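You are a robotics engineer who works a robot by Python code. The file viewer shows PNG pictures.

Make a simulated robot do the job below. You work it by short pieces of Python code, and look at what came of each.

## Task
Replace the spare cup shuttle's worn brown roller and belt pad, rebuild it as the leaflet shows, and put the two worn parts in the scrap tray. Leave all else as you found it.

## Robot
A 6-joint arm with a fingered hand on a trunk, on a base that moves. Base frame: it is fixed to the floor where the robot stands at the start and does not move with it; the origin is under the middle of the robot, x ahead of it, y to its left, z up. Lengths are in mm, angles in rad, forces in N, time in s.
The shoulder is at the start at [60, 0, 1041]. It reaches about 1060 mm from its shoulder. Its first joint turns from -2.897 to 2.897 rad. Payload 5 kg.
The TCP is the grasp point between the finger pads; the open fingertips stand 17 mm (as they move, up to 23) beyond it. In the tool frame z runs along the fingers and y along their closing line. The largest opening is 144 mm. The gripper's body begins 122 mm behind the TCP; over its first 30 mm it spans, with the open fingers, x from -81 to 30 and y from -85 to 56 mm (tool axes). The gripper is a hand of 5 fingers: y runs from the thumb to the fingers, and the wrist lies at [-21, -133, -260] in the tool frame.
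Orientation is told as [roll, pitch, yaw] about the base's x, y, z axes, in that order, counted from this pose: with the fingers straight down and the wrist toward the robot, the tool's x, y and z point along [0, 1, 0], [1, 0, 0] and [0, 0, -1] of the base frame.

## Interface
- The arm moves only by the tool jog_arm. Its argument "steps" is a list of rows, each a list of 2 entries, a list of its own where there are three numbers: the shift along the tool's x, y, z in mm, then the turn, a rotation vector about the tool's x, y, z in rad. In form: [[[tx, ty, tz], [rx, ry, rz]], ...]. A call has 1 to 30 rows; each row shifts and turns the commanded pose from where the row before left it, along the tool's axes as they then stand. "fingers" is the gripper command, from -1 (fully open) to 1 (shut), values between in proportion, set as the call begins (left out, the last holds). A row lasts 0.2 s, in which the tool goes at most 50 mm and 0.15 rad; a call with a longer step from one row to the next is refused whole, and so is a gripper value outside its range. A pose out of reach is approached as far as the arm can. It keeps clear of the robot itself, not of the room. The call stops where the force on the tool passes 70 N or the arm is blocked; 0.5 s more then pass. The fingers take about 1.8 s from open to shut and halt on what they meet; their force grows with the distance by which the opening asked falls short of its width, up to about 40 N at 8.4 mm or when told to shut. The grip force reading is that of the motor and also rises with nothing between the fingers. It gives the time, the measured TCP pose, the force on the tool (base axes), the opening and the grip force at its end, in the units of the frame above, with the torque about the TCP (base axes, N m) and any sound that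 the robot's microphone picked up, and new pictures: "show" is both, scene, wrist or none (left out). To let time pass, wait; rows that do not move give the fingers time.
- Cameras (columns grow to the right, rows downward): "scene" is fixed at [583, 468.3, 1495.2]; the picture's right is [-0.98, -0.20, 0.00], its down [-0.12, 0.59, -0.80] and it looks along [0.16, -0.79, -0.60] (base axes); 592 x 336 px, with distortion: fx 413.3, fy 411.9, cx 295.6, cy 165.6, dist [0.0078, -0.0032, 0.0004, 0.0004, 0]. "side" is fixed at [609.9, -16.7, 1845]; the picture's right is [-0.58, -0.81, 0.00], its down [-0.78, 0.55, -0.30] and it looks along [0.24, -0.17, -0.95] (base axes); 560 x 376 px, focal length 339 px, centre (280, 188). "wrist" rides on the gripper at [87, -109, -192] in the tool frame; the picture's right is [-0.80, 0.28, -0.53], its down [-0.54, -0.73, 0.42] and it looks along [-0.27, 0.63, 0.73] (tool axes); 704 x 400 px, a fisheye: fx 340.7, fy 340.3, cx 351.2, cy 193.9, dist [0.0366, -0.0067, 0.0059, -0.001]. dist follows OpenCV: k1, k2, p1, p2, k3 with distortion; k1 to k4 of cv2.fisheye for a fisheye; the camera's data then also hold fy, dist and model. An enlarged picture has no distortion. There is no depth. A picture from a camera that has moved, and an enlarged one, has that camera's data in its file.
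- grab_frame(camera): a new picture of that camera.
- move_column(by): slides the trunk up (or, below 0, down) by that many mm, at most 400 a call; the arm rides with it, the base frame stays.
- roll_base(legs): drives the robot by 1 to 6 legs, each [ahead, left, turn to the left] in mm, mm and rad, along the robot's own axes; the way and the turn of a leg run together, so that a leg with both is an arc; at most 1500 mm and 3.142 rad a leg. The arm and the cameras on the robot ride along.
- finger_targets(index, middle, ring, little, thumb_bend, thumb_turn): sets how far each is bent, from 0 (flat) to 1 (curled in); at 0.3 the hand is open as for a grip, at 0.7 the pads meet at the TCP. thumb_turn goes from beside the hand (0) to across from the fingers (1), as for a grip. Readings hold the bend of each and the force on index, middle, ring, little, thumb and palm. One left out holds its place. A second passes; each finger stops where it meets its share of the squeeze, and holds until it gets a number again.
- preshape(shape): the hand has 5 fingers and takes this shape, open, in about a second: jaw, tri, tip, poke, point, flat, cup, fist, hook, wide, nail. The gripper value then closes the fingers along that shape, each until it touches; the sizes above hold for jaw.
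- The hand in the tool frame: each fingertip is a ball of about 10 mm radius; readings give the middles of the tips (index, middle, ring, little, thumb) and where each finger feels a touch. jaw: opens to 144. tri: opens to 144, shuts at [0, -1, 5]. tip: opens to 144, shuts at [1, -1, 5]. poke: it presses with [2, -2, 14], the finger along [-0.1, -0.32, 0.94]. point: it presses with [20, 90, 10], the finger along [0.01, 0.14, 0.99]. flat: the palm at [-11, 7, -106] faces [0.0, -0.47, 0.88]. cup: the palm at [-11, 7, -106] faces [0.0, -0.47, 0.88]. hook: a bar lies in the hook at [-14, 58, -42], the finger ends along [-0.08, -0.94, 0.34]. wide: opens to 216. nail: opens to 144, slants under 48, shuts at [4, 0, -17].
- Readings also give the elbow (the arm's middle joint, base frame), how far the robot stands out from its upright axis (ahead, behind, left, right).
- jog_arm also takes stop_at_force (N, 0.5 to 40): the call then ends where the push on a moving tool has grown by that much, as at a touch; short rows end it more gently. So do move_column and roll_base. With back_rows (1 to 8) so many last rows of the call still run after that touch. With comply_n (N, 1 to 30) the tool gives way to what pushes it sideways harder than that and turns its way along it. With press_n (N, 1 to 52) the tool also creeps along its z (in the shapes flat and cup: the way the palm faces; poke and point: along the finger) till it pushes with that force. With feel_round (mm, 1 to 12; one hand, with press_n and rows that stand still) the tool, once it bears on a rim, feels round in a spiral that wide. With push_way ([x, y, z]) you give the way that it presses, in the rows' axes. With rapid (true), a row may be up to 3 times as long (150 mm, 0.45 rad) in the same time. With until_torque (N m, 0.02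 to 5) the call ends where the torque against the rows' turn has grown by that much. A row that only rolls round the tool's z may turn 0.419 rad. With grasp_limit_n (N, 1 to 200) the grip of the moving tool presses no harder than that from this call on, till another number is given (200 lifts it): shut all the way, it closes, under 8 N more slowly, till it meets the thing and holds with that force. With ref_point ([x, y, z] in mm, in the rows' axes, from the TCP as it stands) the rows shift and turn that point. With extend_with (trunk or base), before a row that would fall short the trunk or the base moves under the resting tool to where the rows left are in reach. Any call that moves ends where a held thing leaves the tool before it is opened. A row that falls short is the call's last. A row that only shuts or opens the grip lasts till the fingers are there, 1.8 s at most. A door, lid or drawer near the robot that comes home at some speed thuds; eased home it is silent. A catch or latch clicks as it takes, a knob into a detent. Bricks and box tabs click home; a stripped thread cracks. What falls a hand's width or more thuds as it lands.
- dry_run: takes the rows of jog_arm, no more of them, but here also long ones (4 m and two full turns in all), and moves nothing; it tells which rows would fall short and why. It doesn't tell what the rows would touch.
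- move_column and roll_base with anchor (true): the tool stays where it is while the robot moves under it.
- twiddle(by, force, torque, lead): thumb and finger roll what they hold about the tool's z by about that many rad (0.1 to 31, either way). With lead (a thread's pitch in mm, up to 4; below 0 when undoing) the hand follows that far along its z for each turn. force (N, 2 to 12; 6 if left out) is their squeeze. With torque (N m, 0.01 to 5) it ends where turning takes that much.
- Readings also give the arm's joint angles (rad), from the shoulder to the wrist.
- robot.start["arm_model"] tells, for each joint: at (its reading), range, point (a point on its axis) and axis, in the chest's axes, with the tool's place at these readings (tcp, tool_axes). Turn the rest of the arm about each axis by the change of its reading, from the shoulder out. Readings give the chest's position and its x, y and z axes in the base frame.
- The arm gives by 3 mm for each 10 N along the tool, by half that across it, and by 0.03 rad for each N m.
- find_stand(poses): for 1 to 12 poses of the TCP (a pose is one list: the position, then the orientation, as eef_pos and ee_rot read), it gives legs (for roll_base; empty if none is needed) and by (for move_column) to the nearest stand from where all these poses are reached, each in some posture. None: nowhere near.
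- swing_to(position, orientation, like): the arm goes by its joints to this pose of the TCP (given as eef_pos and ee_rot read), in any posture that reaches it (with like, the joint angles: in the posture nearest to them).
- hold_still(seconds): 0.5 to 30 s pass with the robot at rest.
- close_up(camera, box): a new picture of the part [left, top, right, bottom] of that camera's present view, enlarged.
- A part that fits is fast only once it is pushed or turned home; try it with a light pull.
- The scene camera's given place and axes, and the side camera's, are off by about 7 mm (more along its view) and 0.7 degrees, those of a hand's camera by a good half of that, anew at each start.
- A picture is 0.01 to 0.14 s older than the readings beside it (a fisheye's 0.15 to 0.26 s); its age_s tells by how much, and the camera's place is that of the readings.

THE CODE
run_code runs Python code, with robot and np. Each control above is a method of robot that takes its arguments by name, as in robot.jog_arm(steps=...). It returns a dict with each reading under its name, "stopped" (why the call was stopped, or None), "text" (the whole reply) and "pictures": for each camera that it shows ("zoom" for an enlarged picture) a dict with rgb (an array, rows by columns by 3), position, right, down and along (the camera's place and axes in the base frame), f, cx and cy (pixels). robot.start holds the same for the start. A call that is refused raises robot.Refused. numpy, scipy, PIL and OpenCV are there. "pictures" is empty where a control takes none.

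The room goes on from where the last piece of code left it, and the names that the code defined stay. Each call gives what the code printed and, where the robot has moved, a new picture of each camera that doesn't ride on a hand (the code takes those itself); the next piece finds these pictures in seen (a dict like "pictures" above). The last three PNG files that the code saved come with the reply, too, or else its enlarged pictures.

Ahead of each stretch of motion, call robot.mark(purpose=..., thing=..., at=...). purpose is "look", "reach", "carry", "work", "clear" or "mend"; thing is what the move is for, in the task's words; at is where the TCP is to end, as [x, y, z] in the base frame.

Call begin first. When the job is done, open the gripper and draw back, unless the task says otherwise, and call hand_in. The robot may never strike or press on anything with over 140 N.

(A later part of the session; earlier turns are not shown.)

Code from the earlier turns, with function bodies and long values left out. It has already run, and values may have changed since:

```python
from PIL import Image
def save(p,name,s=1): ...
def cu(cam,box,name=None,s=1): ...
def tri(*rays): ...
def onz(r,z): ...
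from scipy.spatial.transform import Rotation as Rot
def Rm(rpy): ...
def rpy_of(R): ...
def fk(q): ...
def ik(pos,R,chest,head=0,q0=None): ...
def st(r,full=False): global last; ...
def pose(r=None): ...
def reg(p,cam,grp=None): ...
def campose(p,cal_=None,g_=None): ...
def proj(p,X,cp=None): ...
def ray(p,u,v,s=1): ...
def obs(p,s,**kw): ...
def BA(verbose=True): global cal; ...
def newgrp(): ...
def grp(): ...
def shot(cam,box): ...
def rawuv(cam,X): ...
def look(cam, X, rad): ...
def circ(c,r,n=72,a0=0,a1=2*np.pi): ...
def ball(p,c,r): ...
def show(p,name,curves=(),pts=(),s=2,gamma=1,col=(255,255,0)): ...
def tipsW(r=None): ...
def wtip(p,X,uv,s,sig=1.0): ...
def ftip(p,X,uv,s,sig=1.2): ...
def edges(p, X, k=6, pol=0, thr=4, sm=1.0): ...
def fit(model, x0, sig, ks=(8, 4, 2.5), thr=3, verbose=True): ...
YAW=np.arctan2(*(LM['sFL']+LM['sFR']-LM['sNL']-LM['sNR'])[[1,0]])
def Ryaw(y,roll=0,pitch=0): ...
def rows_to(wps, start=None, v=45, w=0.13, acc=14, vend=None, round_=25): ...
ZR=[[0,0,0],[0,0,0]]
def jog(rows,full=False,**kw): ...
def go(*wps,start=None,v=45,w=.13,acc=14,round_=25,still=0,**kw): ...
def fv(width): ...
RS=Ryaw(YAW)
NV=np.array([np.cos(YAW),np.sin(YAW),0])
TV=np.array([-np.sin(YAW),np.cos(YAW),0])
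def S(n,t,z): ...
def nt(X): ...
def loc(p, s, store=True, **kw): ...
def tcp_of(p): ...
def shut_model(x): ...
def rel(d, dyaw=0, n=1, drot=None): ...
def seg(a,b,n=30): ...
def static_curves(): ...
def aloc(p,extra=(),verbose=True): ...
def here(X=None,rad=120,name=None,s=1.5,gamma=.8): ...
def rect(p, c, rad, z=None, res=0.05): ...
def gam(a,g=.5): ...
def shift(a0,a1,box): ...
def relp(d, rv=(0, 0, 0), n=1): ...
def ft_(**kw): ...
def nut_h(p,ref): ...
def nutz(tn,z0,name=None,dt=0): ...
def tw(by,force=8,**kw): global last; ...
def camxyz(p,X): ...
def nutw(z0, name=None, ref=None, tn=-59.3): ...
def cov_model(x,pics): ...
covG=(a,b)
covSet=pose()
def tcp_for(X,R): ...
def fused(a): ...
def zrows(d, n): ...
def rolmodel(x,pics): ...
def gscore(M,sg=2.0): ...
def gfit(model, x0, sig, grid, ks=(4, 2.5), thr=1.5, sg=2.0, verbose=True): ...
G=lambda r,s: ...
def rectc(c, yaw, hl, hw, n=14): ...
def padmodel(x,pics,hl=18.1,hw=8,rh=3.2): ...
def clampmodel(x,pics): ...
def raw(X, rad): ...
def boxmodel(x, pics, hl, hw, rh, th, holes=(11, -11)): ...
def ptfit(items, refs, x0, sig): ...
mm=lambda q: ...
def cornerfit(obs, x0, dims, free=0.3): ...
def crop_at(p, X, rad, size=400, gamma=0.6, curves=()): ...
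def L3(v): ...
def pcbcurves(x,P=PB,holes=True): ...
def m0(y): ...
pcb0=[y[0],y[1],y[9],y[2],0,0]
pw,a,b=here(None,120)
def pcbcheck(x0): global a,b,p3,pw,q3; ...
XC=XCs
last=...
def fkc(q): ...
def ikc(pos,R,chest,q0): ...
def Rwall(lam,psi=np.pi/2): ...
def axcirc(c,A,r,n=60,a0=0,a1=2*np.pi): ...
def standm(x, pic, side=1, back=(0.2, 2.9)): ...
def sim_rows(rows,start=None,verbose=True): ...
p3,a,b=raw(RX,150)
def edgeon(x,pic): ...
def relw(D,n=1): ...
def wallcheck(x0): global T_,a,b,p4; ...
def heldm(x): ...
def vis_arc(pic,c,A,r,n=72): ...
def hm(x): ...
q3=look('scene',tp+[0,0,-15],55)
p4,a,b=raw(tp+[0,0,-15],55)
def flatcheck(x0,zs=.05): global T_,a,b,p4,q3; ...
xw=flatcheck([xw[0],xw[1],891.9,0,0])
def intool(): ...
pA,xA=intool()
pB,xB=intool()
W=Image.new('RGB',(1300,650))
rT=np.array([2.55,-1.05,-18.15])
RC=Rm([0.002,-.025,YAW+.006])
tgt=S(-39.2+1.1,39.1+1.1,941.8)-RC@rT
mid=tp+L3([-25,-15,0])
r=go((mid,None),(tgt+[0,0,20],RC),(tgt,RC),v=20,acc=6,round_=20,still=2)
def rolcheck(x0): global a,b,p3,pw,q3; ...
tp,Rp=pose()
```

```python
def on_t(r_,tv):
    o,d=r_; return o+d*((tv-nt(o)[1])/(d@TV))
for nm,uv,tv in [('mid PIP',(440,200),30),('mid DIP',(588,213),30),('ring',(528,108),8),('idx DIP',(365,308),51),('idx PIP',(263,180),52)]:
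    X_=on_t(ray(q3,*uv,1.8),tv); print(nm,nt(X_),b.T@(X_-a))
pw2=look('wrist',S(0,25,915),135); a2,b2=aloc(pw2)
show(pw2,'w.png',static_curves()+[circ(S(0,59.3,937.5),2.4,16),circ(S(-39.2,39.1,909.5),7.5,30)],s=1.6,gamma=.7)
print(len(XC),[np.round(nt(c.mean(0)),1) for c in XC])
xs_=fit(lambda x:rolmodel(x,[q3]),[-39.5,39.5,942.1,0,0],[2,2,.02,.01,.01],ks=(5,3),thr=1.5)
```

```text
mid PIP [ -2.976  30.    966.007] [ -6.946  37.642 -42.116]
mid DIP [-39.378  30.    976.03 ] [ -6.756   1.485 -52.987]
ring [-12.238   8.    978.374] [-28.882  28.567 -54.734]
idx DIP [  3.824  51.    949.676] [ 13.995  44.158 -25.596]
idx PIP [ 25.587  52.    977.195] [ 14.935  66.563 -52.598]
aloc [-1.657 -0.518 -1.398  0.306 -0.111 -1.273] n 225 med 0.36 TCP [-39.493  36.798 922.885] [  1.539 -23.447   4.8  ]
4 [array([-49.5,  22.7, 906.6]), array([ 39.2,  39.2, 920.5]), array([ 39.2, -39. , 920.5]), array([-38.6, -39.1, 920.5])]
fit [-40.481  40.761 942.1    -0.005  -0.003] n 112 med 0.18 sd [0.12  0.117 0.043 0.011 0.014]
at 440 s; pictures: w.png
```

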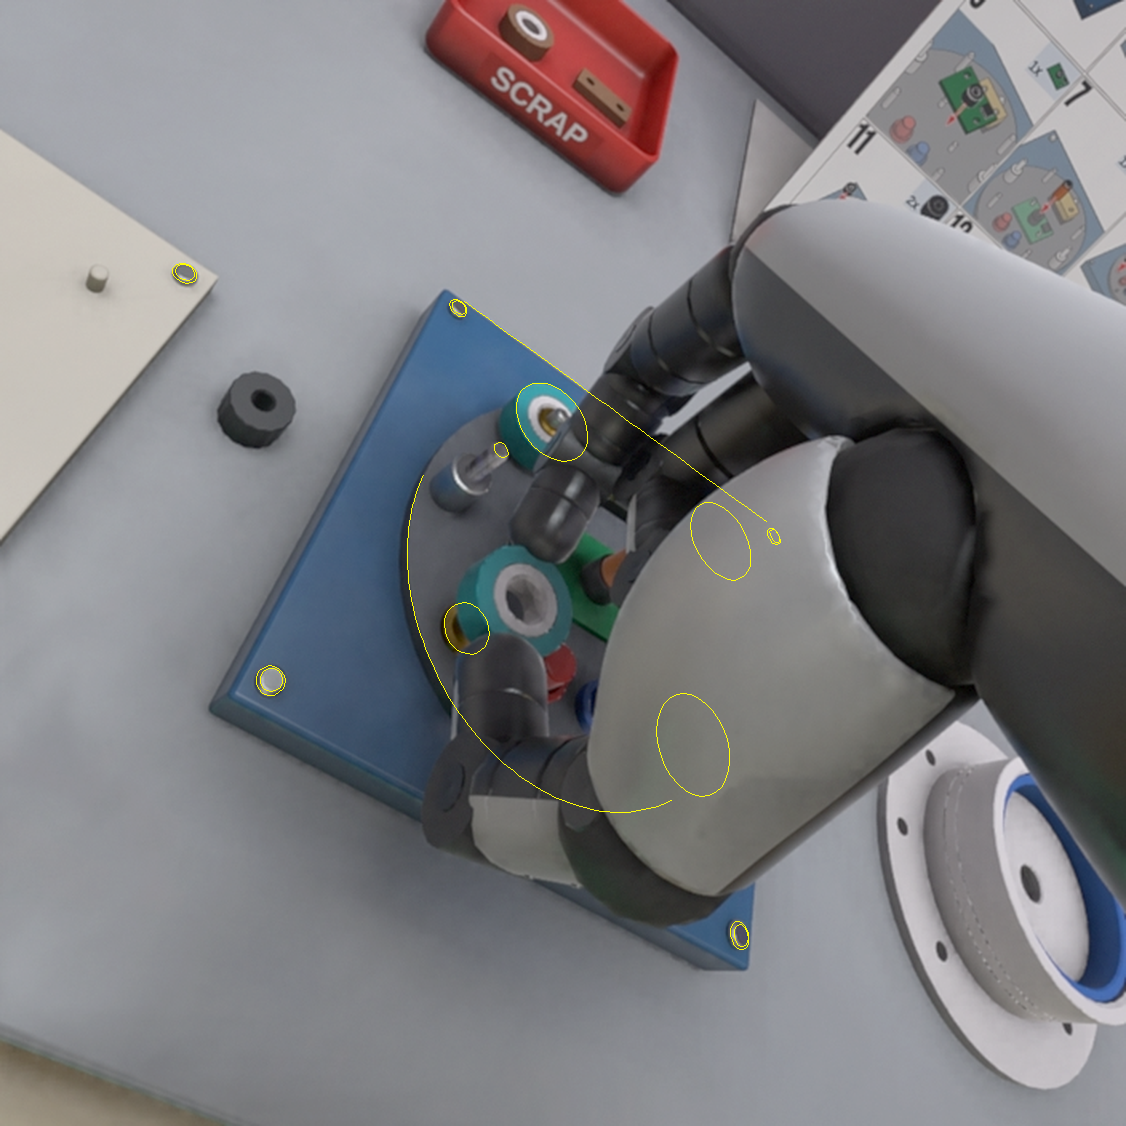

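```python
xb=fit(lambda x:[(q3,circ(S(x[0],x[1],909.5),x[2],40,0.2,3.0))],[-39.2,39.1,7.5],[1,.3,1],ks=(4,3),thr=1.5)
r=jog(relp((1.2,-.4,-4),n=2)+[ZR,ZR])
xr=rolcheck([-39.3,39,936.8,0,0])
xs_=fit(lambda x:rolmodel(x,[q3]),[-39.5,39.5,nt(a+b@rT)[2],0,0],[2,2,.02,.01,.01],ks=(5,3),thr=1.5)
```

```text
fit [-39.436  39.262   7.673] n 40 med 0.2 sd [0.282 0.513 0.43 ]
t 441.2 pos [769.0, -115.0, 919.8] rot [0.002, -0.025, -0.255] F [-0.5, -0.1, 0.7] T [0.01, 0.01, -0.02] w 24.1 gf 4.9 ff [4.2, 0.0, 0.0, 0.0, 4.2, 0.0] stop None 
  >> ['mean force: [0.04, -0.04, 0.08]', 'touch: [[3.2, 12.9, -15.8], -, -, -, [4.2, -16.1, -15.7]]', "joints allow a turn about the tool's z of: [0.0, 0.0]"]
aloc [-0.273 -0.186  0.699  0.203 -0.233 -0.046] n 218 med 0.37 TCP [-36.923  37.045 918.947] [  2.385 -21.136   3.39 ]
fit [-38.212  39.44  936.741  -0.016  -0.003] n 227 med 0.52 sd [0.196 0.164 0.299 0.007 0.011]
by hand [-38.365  39.547 937.076] TCP [-37.486  36.988 919.279]
fit [-38.793  39.899 937.076  -0.006  -0.008] n 112 med 0.19 sd [0.122 0.12  0.043 0.011 0.016]
at 441 s; pictures: scene, side, w.png, s.png
```

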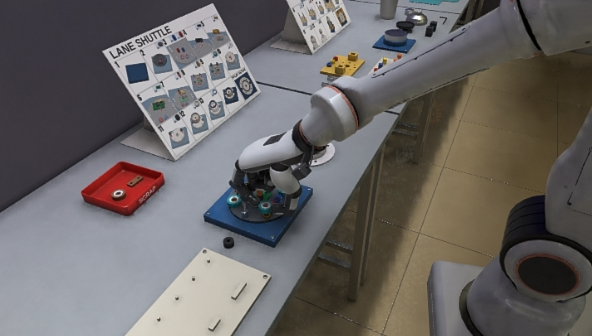

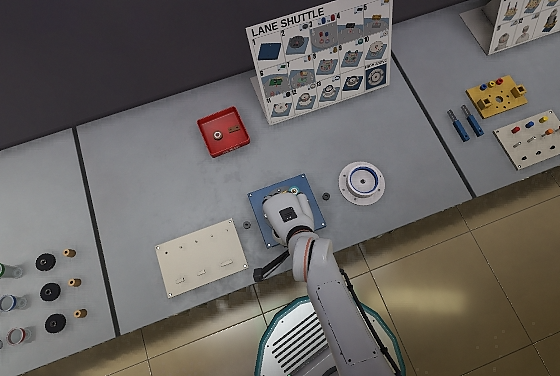

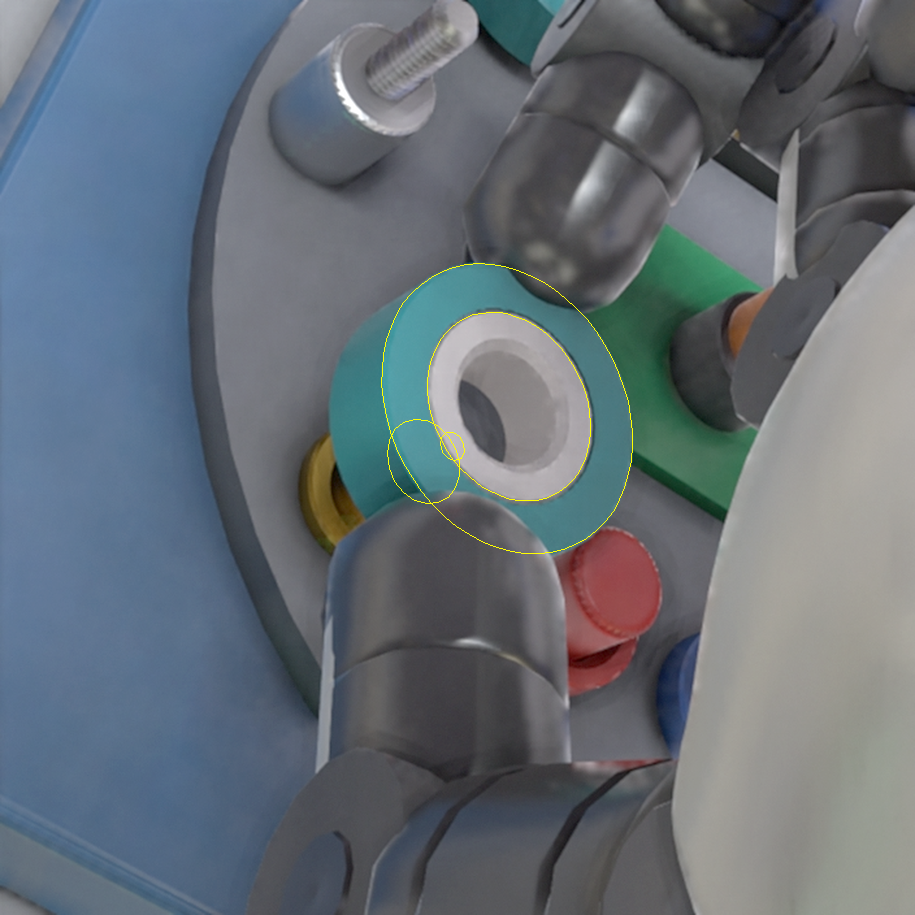

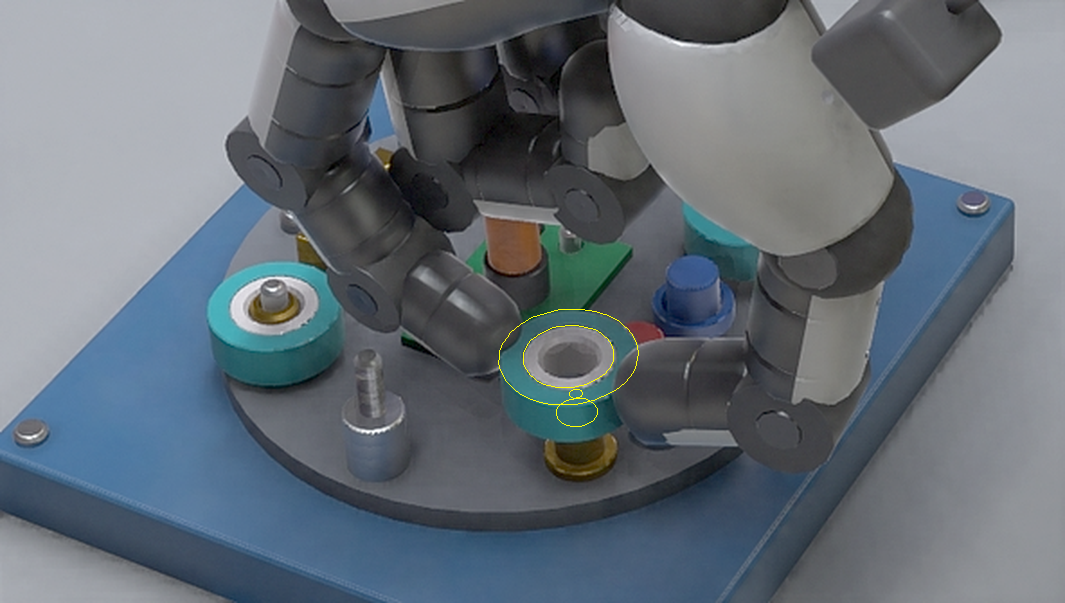

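```python
r=jog(relp((-.5,-.3,-2))+relp((0,0,-15.4),n=11),stop_at_force=2)
tp,Rp=pose(); xr=rolcheck([-39.3,39.2,nt(tp+Rp@rT)[2]-.3,0,0])
```

```text
t 444.0 pos [770.4, -115.0, 903.1] rot [0.002, -0.025, -0.255] F [0.3, 0.7, 1.1] T [0.04, -0.02, 0.01] w 24.0 gf 5.4 ff [4.6, 0.1, 0.0, 0.0, 4.6, 0.0] stop None 
  >> ['touch: [[3.0, 13.9, -16.0], -, -, -, [4.5, -14.6, -16.6]]', "joints allow a turn about the tool's z of: [0.0, 0.0]"]
aloc [-0.938  0.374 -1.154  0.58   0.054  0.521] n 229 med 0.38 TCP [-37.033  36.628 901.613] [  1.02  -23.794   2.787]
fit [-39.407  39.905 921.486  -0.002   0.   ] n 226 med 0.29 sd [0.174 0.146 0.258 0.007 0.008]
by hand [-38.522  39.156 919.736] TCP [-37.231  36.766 902.325]
at 444 s; pictures: scene, side, w.png, s.png
```

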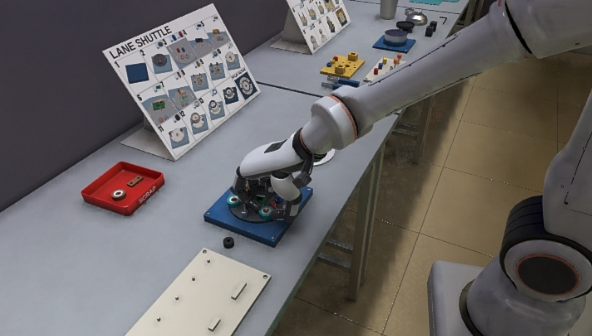

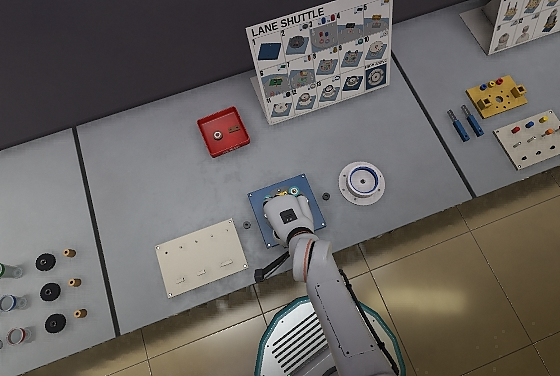

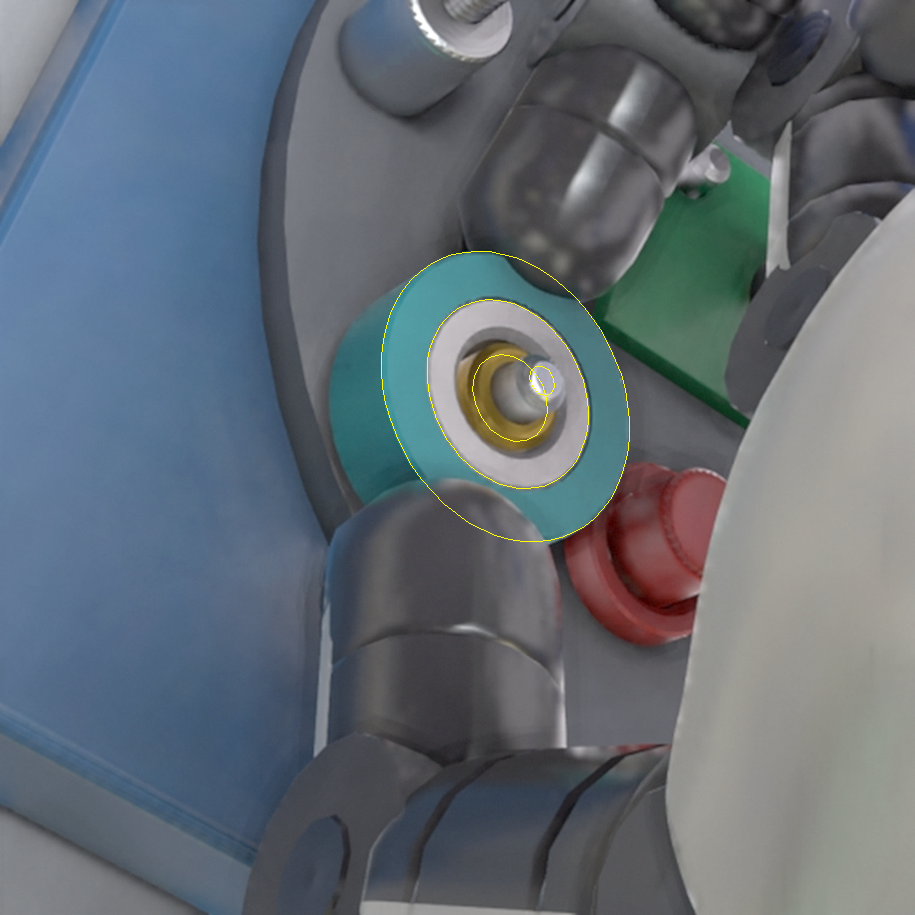

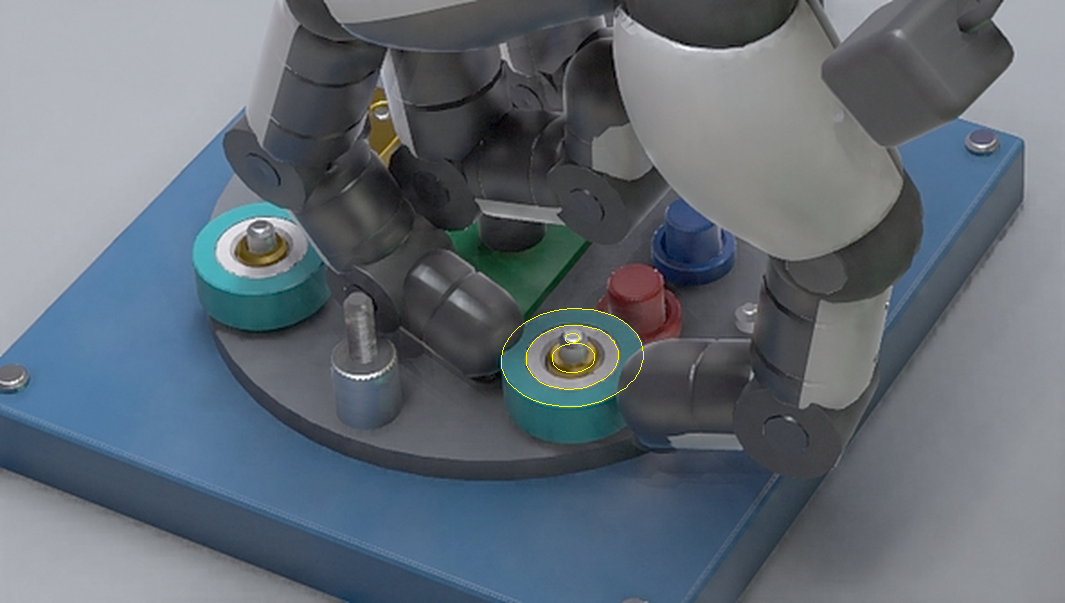

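```python
robot.mark(purpose='clear',thing='new roller',at=S(-37,37,950).tolist())
r=jog([ZR]*3,fingers=fv(35))
print(r['fingertips'],covSet,covG)
```

```text
t 445.8 pos [769.9, -115.4, 902.4] rot [0.002, -0.025, -0.255] F [-0.7, 0.7, 0.9] T [-0.03, 0.01, -0.03] w 34.9 gf 0.1 ff [0.0, 0.1, 0.1, 0.1, 0.0, 0.1] stop None 
  >> ['mean force: [0.16, 0.16, 0.34]', "joints allow a turn about the tool's z of: [0.0, 0.0]"]
[[2.6, 27.7, -16.3], [-13.0, -6.4, -67.8], [-34.5, -9.9, -79.4], [-52.4, -11.6, -90.8], [3.2, -29.2, -17.9]] (array([ 733.7, -394.2,  908.1]), array([[ 0.261,  0.965,  0.   ],
       [ 0.965, -0.261, -0.002],
       [-0.002,  0.001, -1.   ]])) (array([ 794.199, -160.807,  948.005]), array([[ 0.26 ,  0.965,  0.   ],
       [ 0.965, -0.26 , -0.002],
       [-0.002,  0.001, -1.   ]]))
at 446 s; pictures: scene, side
```

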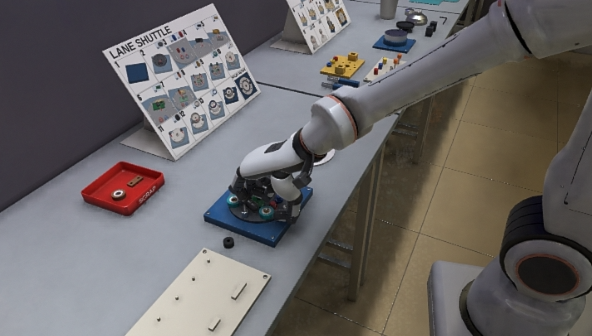

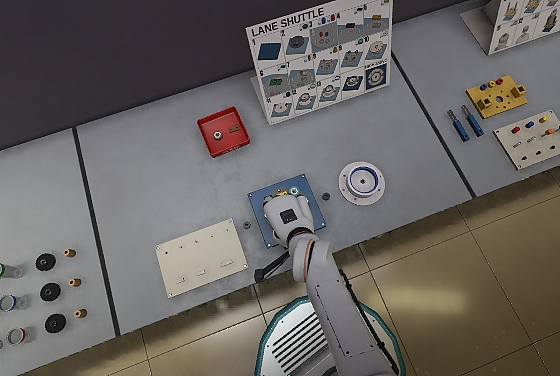

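```python
tp,Rp=pose()
hovc=covSet[0]+[0,0,42]
rows=rows_to([(tp+[0,0,56],None),(hovc+[0,0,4],covSet[1])],v=38,acc=12,round_=14)
sim_rows(rows); dr=robot.dry_run(steps=rows)['text']; print(dr[:100])
if dr.startswith('every row'):
    robot.mark(purpose='reach',thing='cover with nest',at=covSet[0].tolist())
    r=jog(rows)
    r=robot.preshape(shape='tri'); st(r); newgrp()
    q3=look('scene',S(0,0,918),75); show(q3,'s.png',[c for k,c in rolmodel([-39.2,39.1,920.45,0,0],[q3])][:1]+pcbcurves(pcb0)[:4],s=2,gamma=.7)
    z3=look('side',S(0,0,918),75); show(z3,'z1.png',s=2,gamma=.8)
    pw,a,b=here(S(0,-130,915),150,'w.png')
```

```text
[-37.  38. 910.] [ 0.31 -0.13  0.    2.38  0.1   0.25 -0.27] 0.0 max n 30.0 min z 892.0
[-37.  38. 929.] [ 0.31 -0.16  0.    2.36  0.05  0.32 -0.25] 0.0 max n 30.0 min z 911.0
[-36.  31. 957.] [ 0.33 -0.2   0.    2.32  0.03  0.41 -0.29] 0.0 max n 31.0 min z 939.0
[-32.  -4. 958.] [ 0.43 -0.18  0.    2.29  0.18  0.44 -0.52] 0.0 max n 35.0 min z 940.0
[-27. -40. 957.] [ 0.52 -0.14  0.    2.26  0.31  0.47 -0.73] 0.0 max n 40.0 min z 940.0
[-22. -77. 957.] [ 0.61 -0.09  0.    2.21  0.39  0.51 -0.89] 0.0 max n 45.0 min z 939.0
[ -17. -113.  956.] [ 0.69 -0.04  0.    2.16  0.44  0.56 -1.03] 0.0 max n 50.0 min z 939.0
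[ -12. -149.  956.] [ 0.77  0.02  0.    2.1   0.47  0.61 -1.13] 0.0 max n 55.0 min z 938.0
[  -8. -185.  955.] [ 0.83  0.08  0.    2.03  0.49  0.65 -1.21] 0.0 max n 60.0 min z 938.0
[  -4. -215.  955.] [ 0.88  0.13  0.    1.96  0.49  0.69 -1.27] 0.0 max n 64.0 min z 937.0
[  -1. -233.  954.] [ 0.91  0.17  0.    1.92  0.48  0.72 -1.3 ] 0.0 max n 67.0 min z 937.0
[  -0. -241.  954.] [ 0.92  0.18  0.    1.9   0.48  0.73 -1.31] 0.0 max n 68.0 min z 937.0
every row is in reach
fingertips at the last pose, as now bent (base frame): [[760.0, -399.0, 970.0]
t 449.2 pos [733.3, -393.9, 953.0] rot [0.001, -0.003, -0.265] F [-0.2, 0.3, 0.3] T [0.0, -0.04, 0.03] w 35.5 gf 0.0 ff [0.0, 0.0, 0.1, 0.0, 0.1, 0.0] stop None 
  >> ["joints allow a turn about the tool's z of: [0.175, -1.571]"]
t 450.1 pos [733.4, -393.9, 953.0] rot [0.001, -0.003, -0.265] F [0.7, -0.2, -0.2] T [0.0, -0.03, 0.01] w 133.4 gf 0.0 ff [0.0, 0.0, 0.0, 0.1, 0.1, 0.0] stop None 
aloc [-0.843 -0.434 -0.477 -0.203  0.262  0.626] n 342 med 0.26 TCP [  -2.414 -242.84   953.785] [-0.897  1.07  -6.836]
at 453 s; pictures: scene, side, s.png, z1.png, w.png
```

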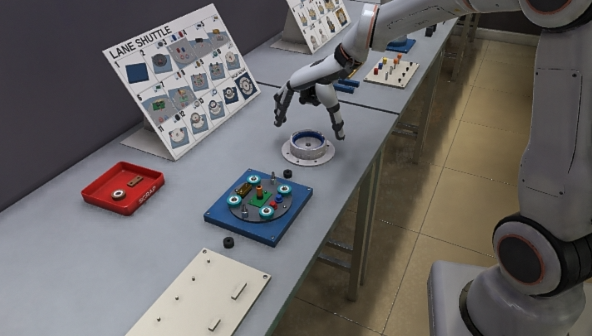

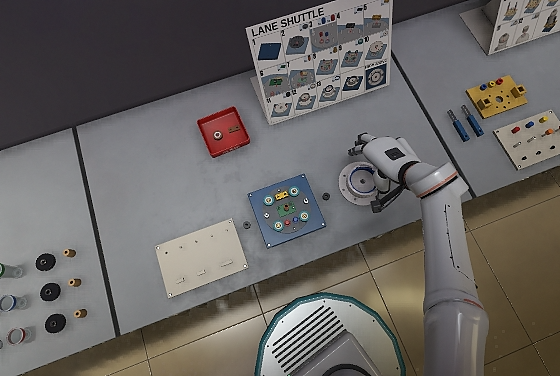

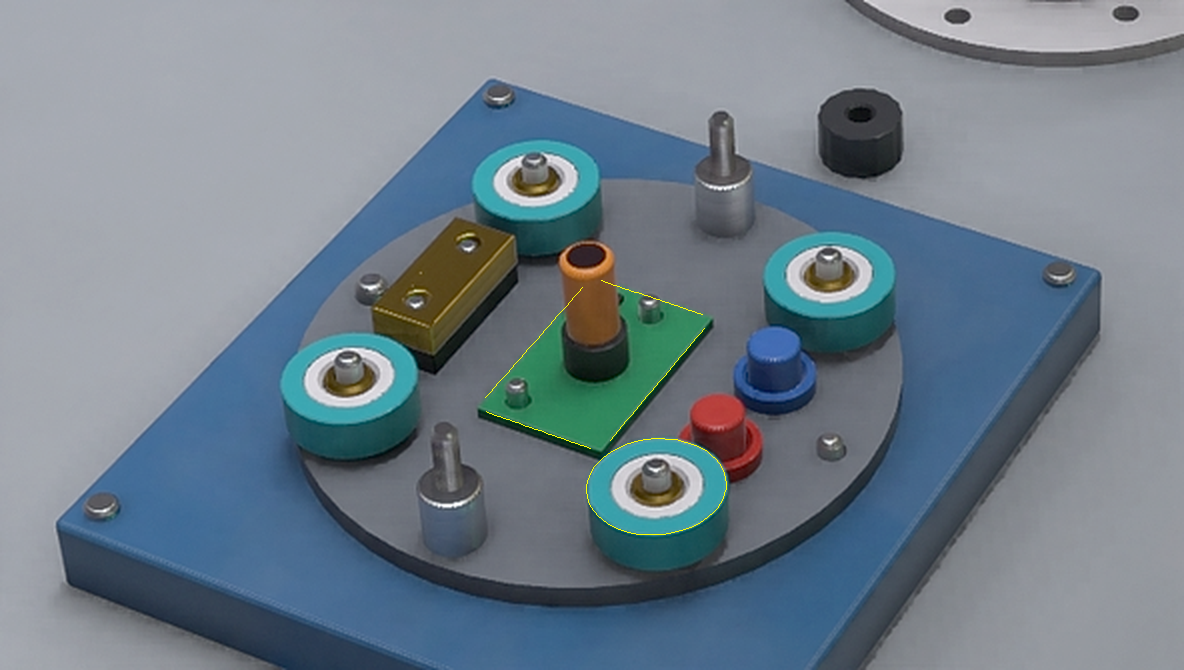

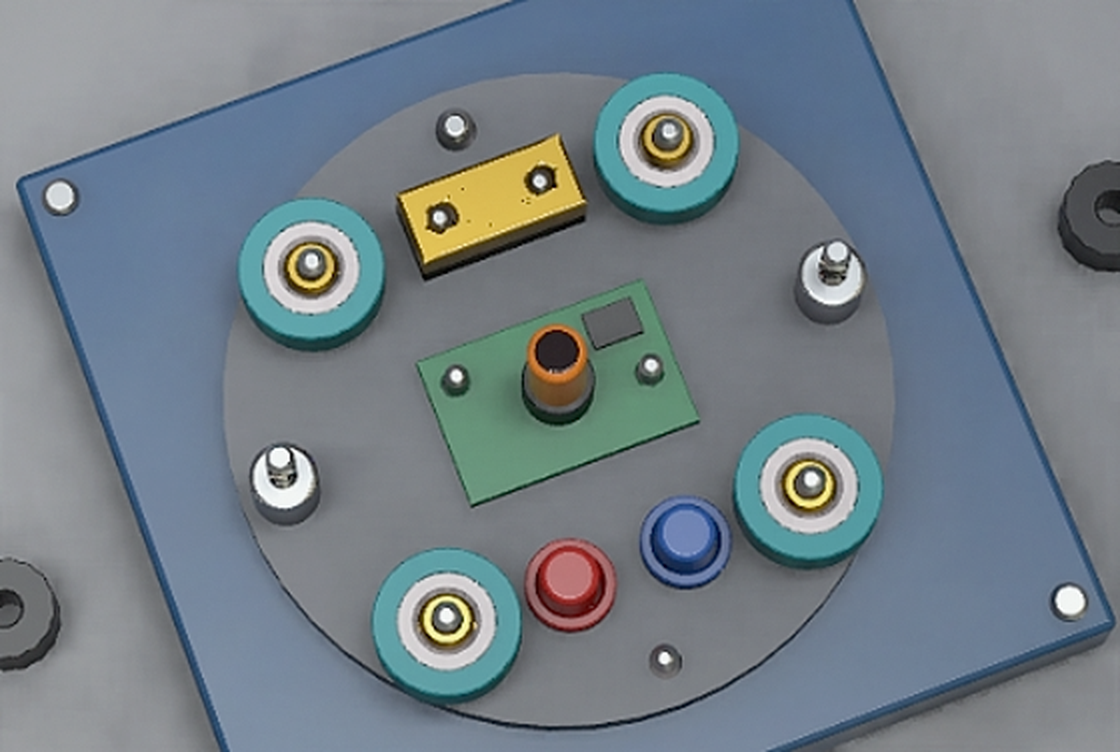

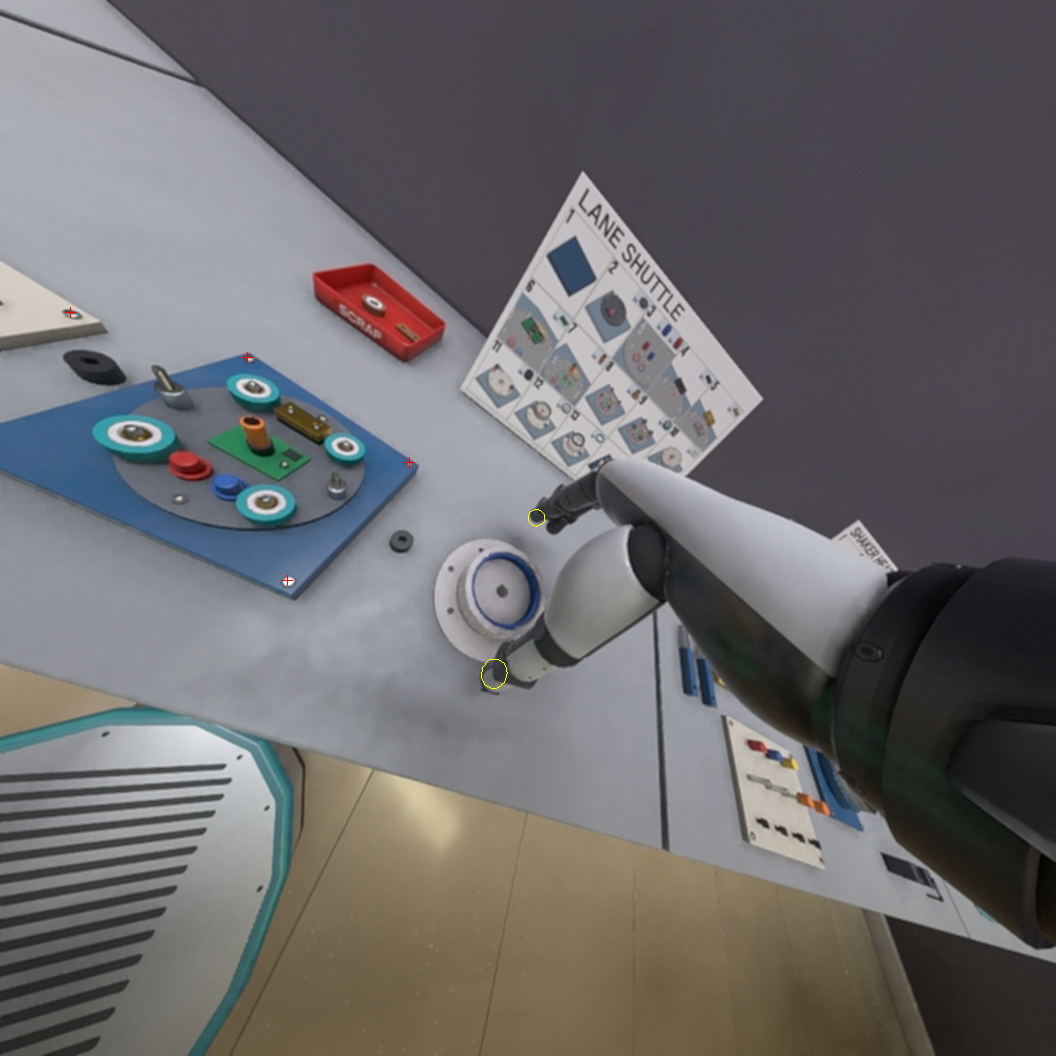

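```python
zl=shot('side',[250,0,400,110]); show(zl,'z1.png',s=2.2,gamma=1)
zl2=shot('side',[300,10,392,72]); show(zl2,'z2.png',s=2.2,gamma=1)
p3=look('wrist',S(0,-240,900),85); q3=look('scene',S(0,-240,900),85)
def cov6(x,pics): return cov_model(np.r_[S(*x[:3]),Rot.from_matrix(Rot.from_rotvec(x[4]*NV+x[5]*TV).as_matrix()@Rot.from_rotvec([0,0,x[3]]).as_matrix()).as_rotvec()],pics)
xv=gfit(lambda x:cov6(x,[p3,q3]),[0,-241,887.4,0,0,0],[2,2,1,.03,.003,.003],{0:np.arange(-3,3.1,1),1:np.arange(-3,3.1,1),3:[-.02,0,.02]},ks=(5,3),sg=3)
W=Image.new('RGB',(1300,650)); W.paste(crop_at(p3,S(0,-240,900),85,650,curves=[c for k,c in cov6(xv,[p3])]),(0,0)); W.paste(crop_at(q3,S(0,-240,900),85,650,curves=[c for k,c in cov6(xv,[q3])]),(650,0)); W.save('cmp.png')
print(nt(covSet[0]),fused(a),last['fingertips'])
```

```text
fit [  -0.575 -241.932  886.016    0.      -0.008   -0.004] n 646 med 0.28 sd [0.08  0.05  0.145 0.002 0.002 0.002]
[  -0.23  -240.949  908.1  ] [  -2.235 -242.589  953.134] [[11.7, 79.4, 6.0], [-13.3, 76.8, 6.1], [-34.5, -9.9, -79.4], [-51.1, -12.2, -87.4], [0.7, -81.0, 2.5]]
at 457 s; pictures: z1.png, z2.png, cmp.png
```

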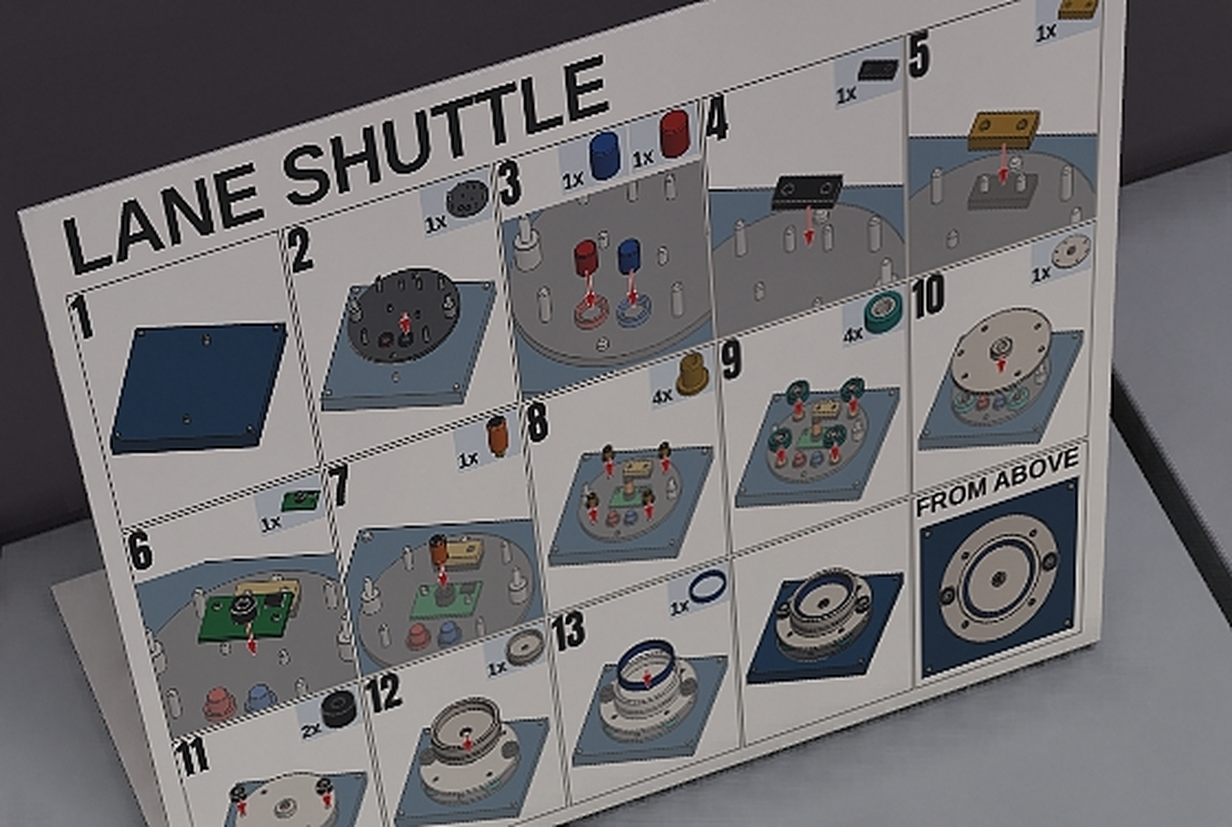

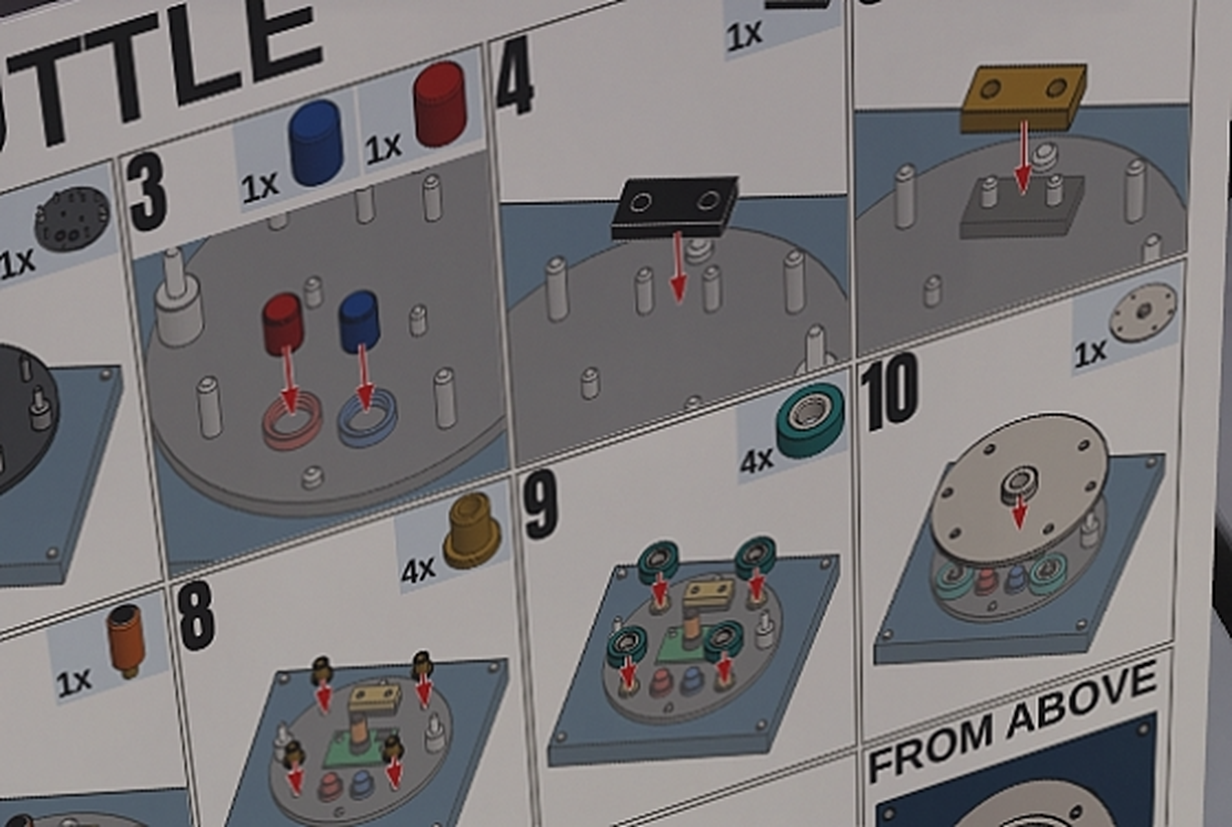

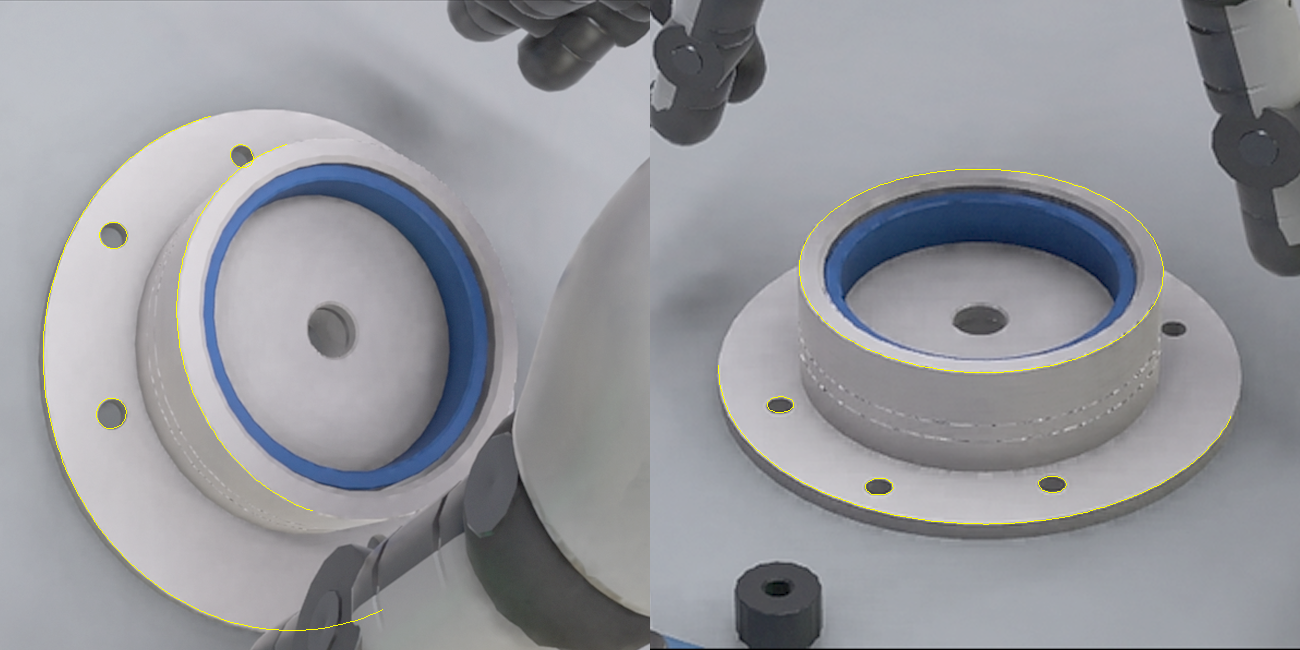

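```python
r=jog(zrows((.8,1.0,-46),4),fingers=fv(116),grasp_limit_n=25)
r=jog([ZR,ZR,ZR],fingers=1)
print(r['fingertips'],nt(pose()[0]))
```

```text
t 460.6 pos [733.1, -392.8, 907.9] rot [0.001, -0.002, -0.265] F [-0.5, 0.2, 0.8] T [-0.03, -0.01, 0.04] w 112.7 gf 0.1 ff [0.1, 0.0, 0.0, 0.0, 0.0, 0.0] stop None 
  >> ["joints allow a turn about the tool's z of: [0.175, -1.571]"]
t 462.7 pos [733.0, -392.7, 907.9] rot [0.001, -0.002, -0.265] F [-0.6, 0.6, -1.1] T [0.02, 0.05, -0.05] w 86.4 gf 24.7 ff [12.0, 11.3, 0.1, 0.0, 23.9, 0.0] stop None 
  >> ['mean force: [-0.05, 0.26, 0.04]', 'touch: [[11.7, 45.8, 6.9], [-12.0, 47.3, 4.8], -, -, [0.1, -46.4, 5.0]]', "joints allow a turn about the tool's z of: [0.175, -1.571]"]
[[13.4, 53.3, 5.5], [-13.5, 53.9, 4.0], [-34.7, -8.8, -89.6], [-52.2, -8.9, -97.3], [0.3, -53.6, 3.5]] [  -1.293 -239.68   907.9  ]
at 463 s; pictures: scene, side
```

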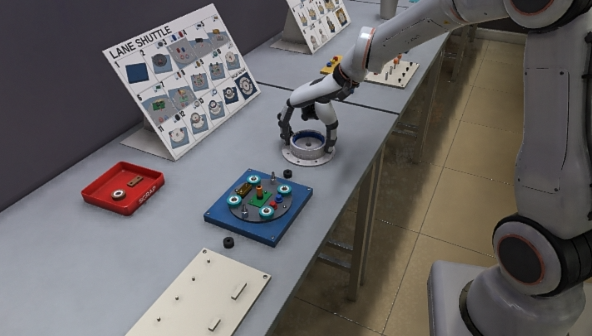

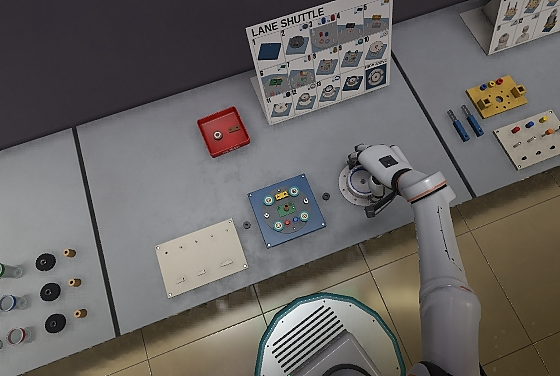

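```python
robot.mark(purpose='carry',thing='cover with nest',at=covG[0].tolist())
tp,Rp=pose()
tgt=S(-1+1.1,0.5+1.1,973)
r=go((tp+[0,0,78],None),(tgt+[0,0,12],RS),(tgt,RS),v=30,acc=9,round_=16,still=2)
XC=[]
def covcheck(x0,ks=(5,3)):
    global pw,a,b,p3,q3
    pw,a,b=here(S(0,25,915),135); X=S(0,10,x0[2])
    p3=look('wrist',X,85); q3=look('scene',X,85)
    x=gfit(lambda x:cov6(x,[p3,q3]),x0,[2,2,1.5,.03,.03,.03],{0:np.arange(-3,3.1,1),1:np.arange(-3,3.1,1),2:[-1.5,0,1.5],3:[-.02,0,.02]},ks=ks,sg=3)
    st_=[circ(S(0,59.3,937.5),2.4,16)]+[circ(S(n_,39.1,926),1.5,12) for n_ in(-39.1,39.1)]
    show(p3,'w.png',[c for k,c in cov6(x,[p3])]+st_,s=1.5,gamma=.9); show(q3,'s.png',[c for k,c in cov6(x,[q3])]+st_,s=2,gamma=.9); print('TCP',fused(a)); return x
xv=covcheck([0,0,nt(pose()[0])[2]-21.6,0,0,0])
```

```text
t 466.8 pos [797.1, -160.5, 972.5] rot [0.001, -0.003, -0.265] F [0.4, 0.1, -2.2] T [0.01, 0.03, 0.02] w 86.2 gf 25.1 ff [12.7, 11.4, 0.0, 0.0, 23.6, 0.0] stop None 
  >> ['mean force: [0.06, 0.04, -2.58]', 'touch: [[9.1, 45.5, 5.7], [-12.1, 45.6, 6.1], -, -, [1.2, -45.7, 4.9]]', "joints allow a turn about the tool's z of: [0.0, 0.0]"]
aloc [-0.745 -1.602 -0.098 -0.19  -0.17  -0.037] n 167 med 0.48 TCP [  0.889  -0.304 972.073] [-1.705  0.717 -5.287]
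fit [  1.881  -0.531 949.519  -0.015  -0.01   -0.007] n 617 med 0.41 sd [0.095 0.067 0.155 0.002 0.002 0.002]
TCP [  0.592  -0.204 972.149]
at 467 s; pictures: scene, side, w.png, s.png
```

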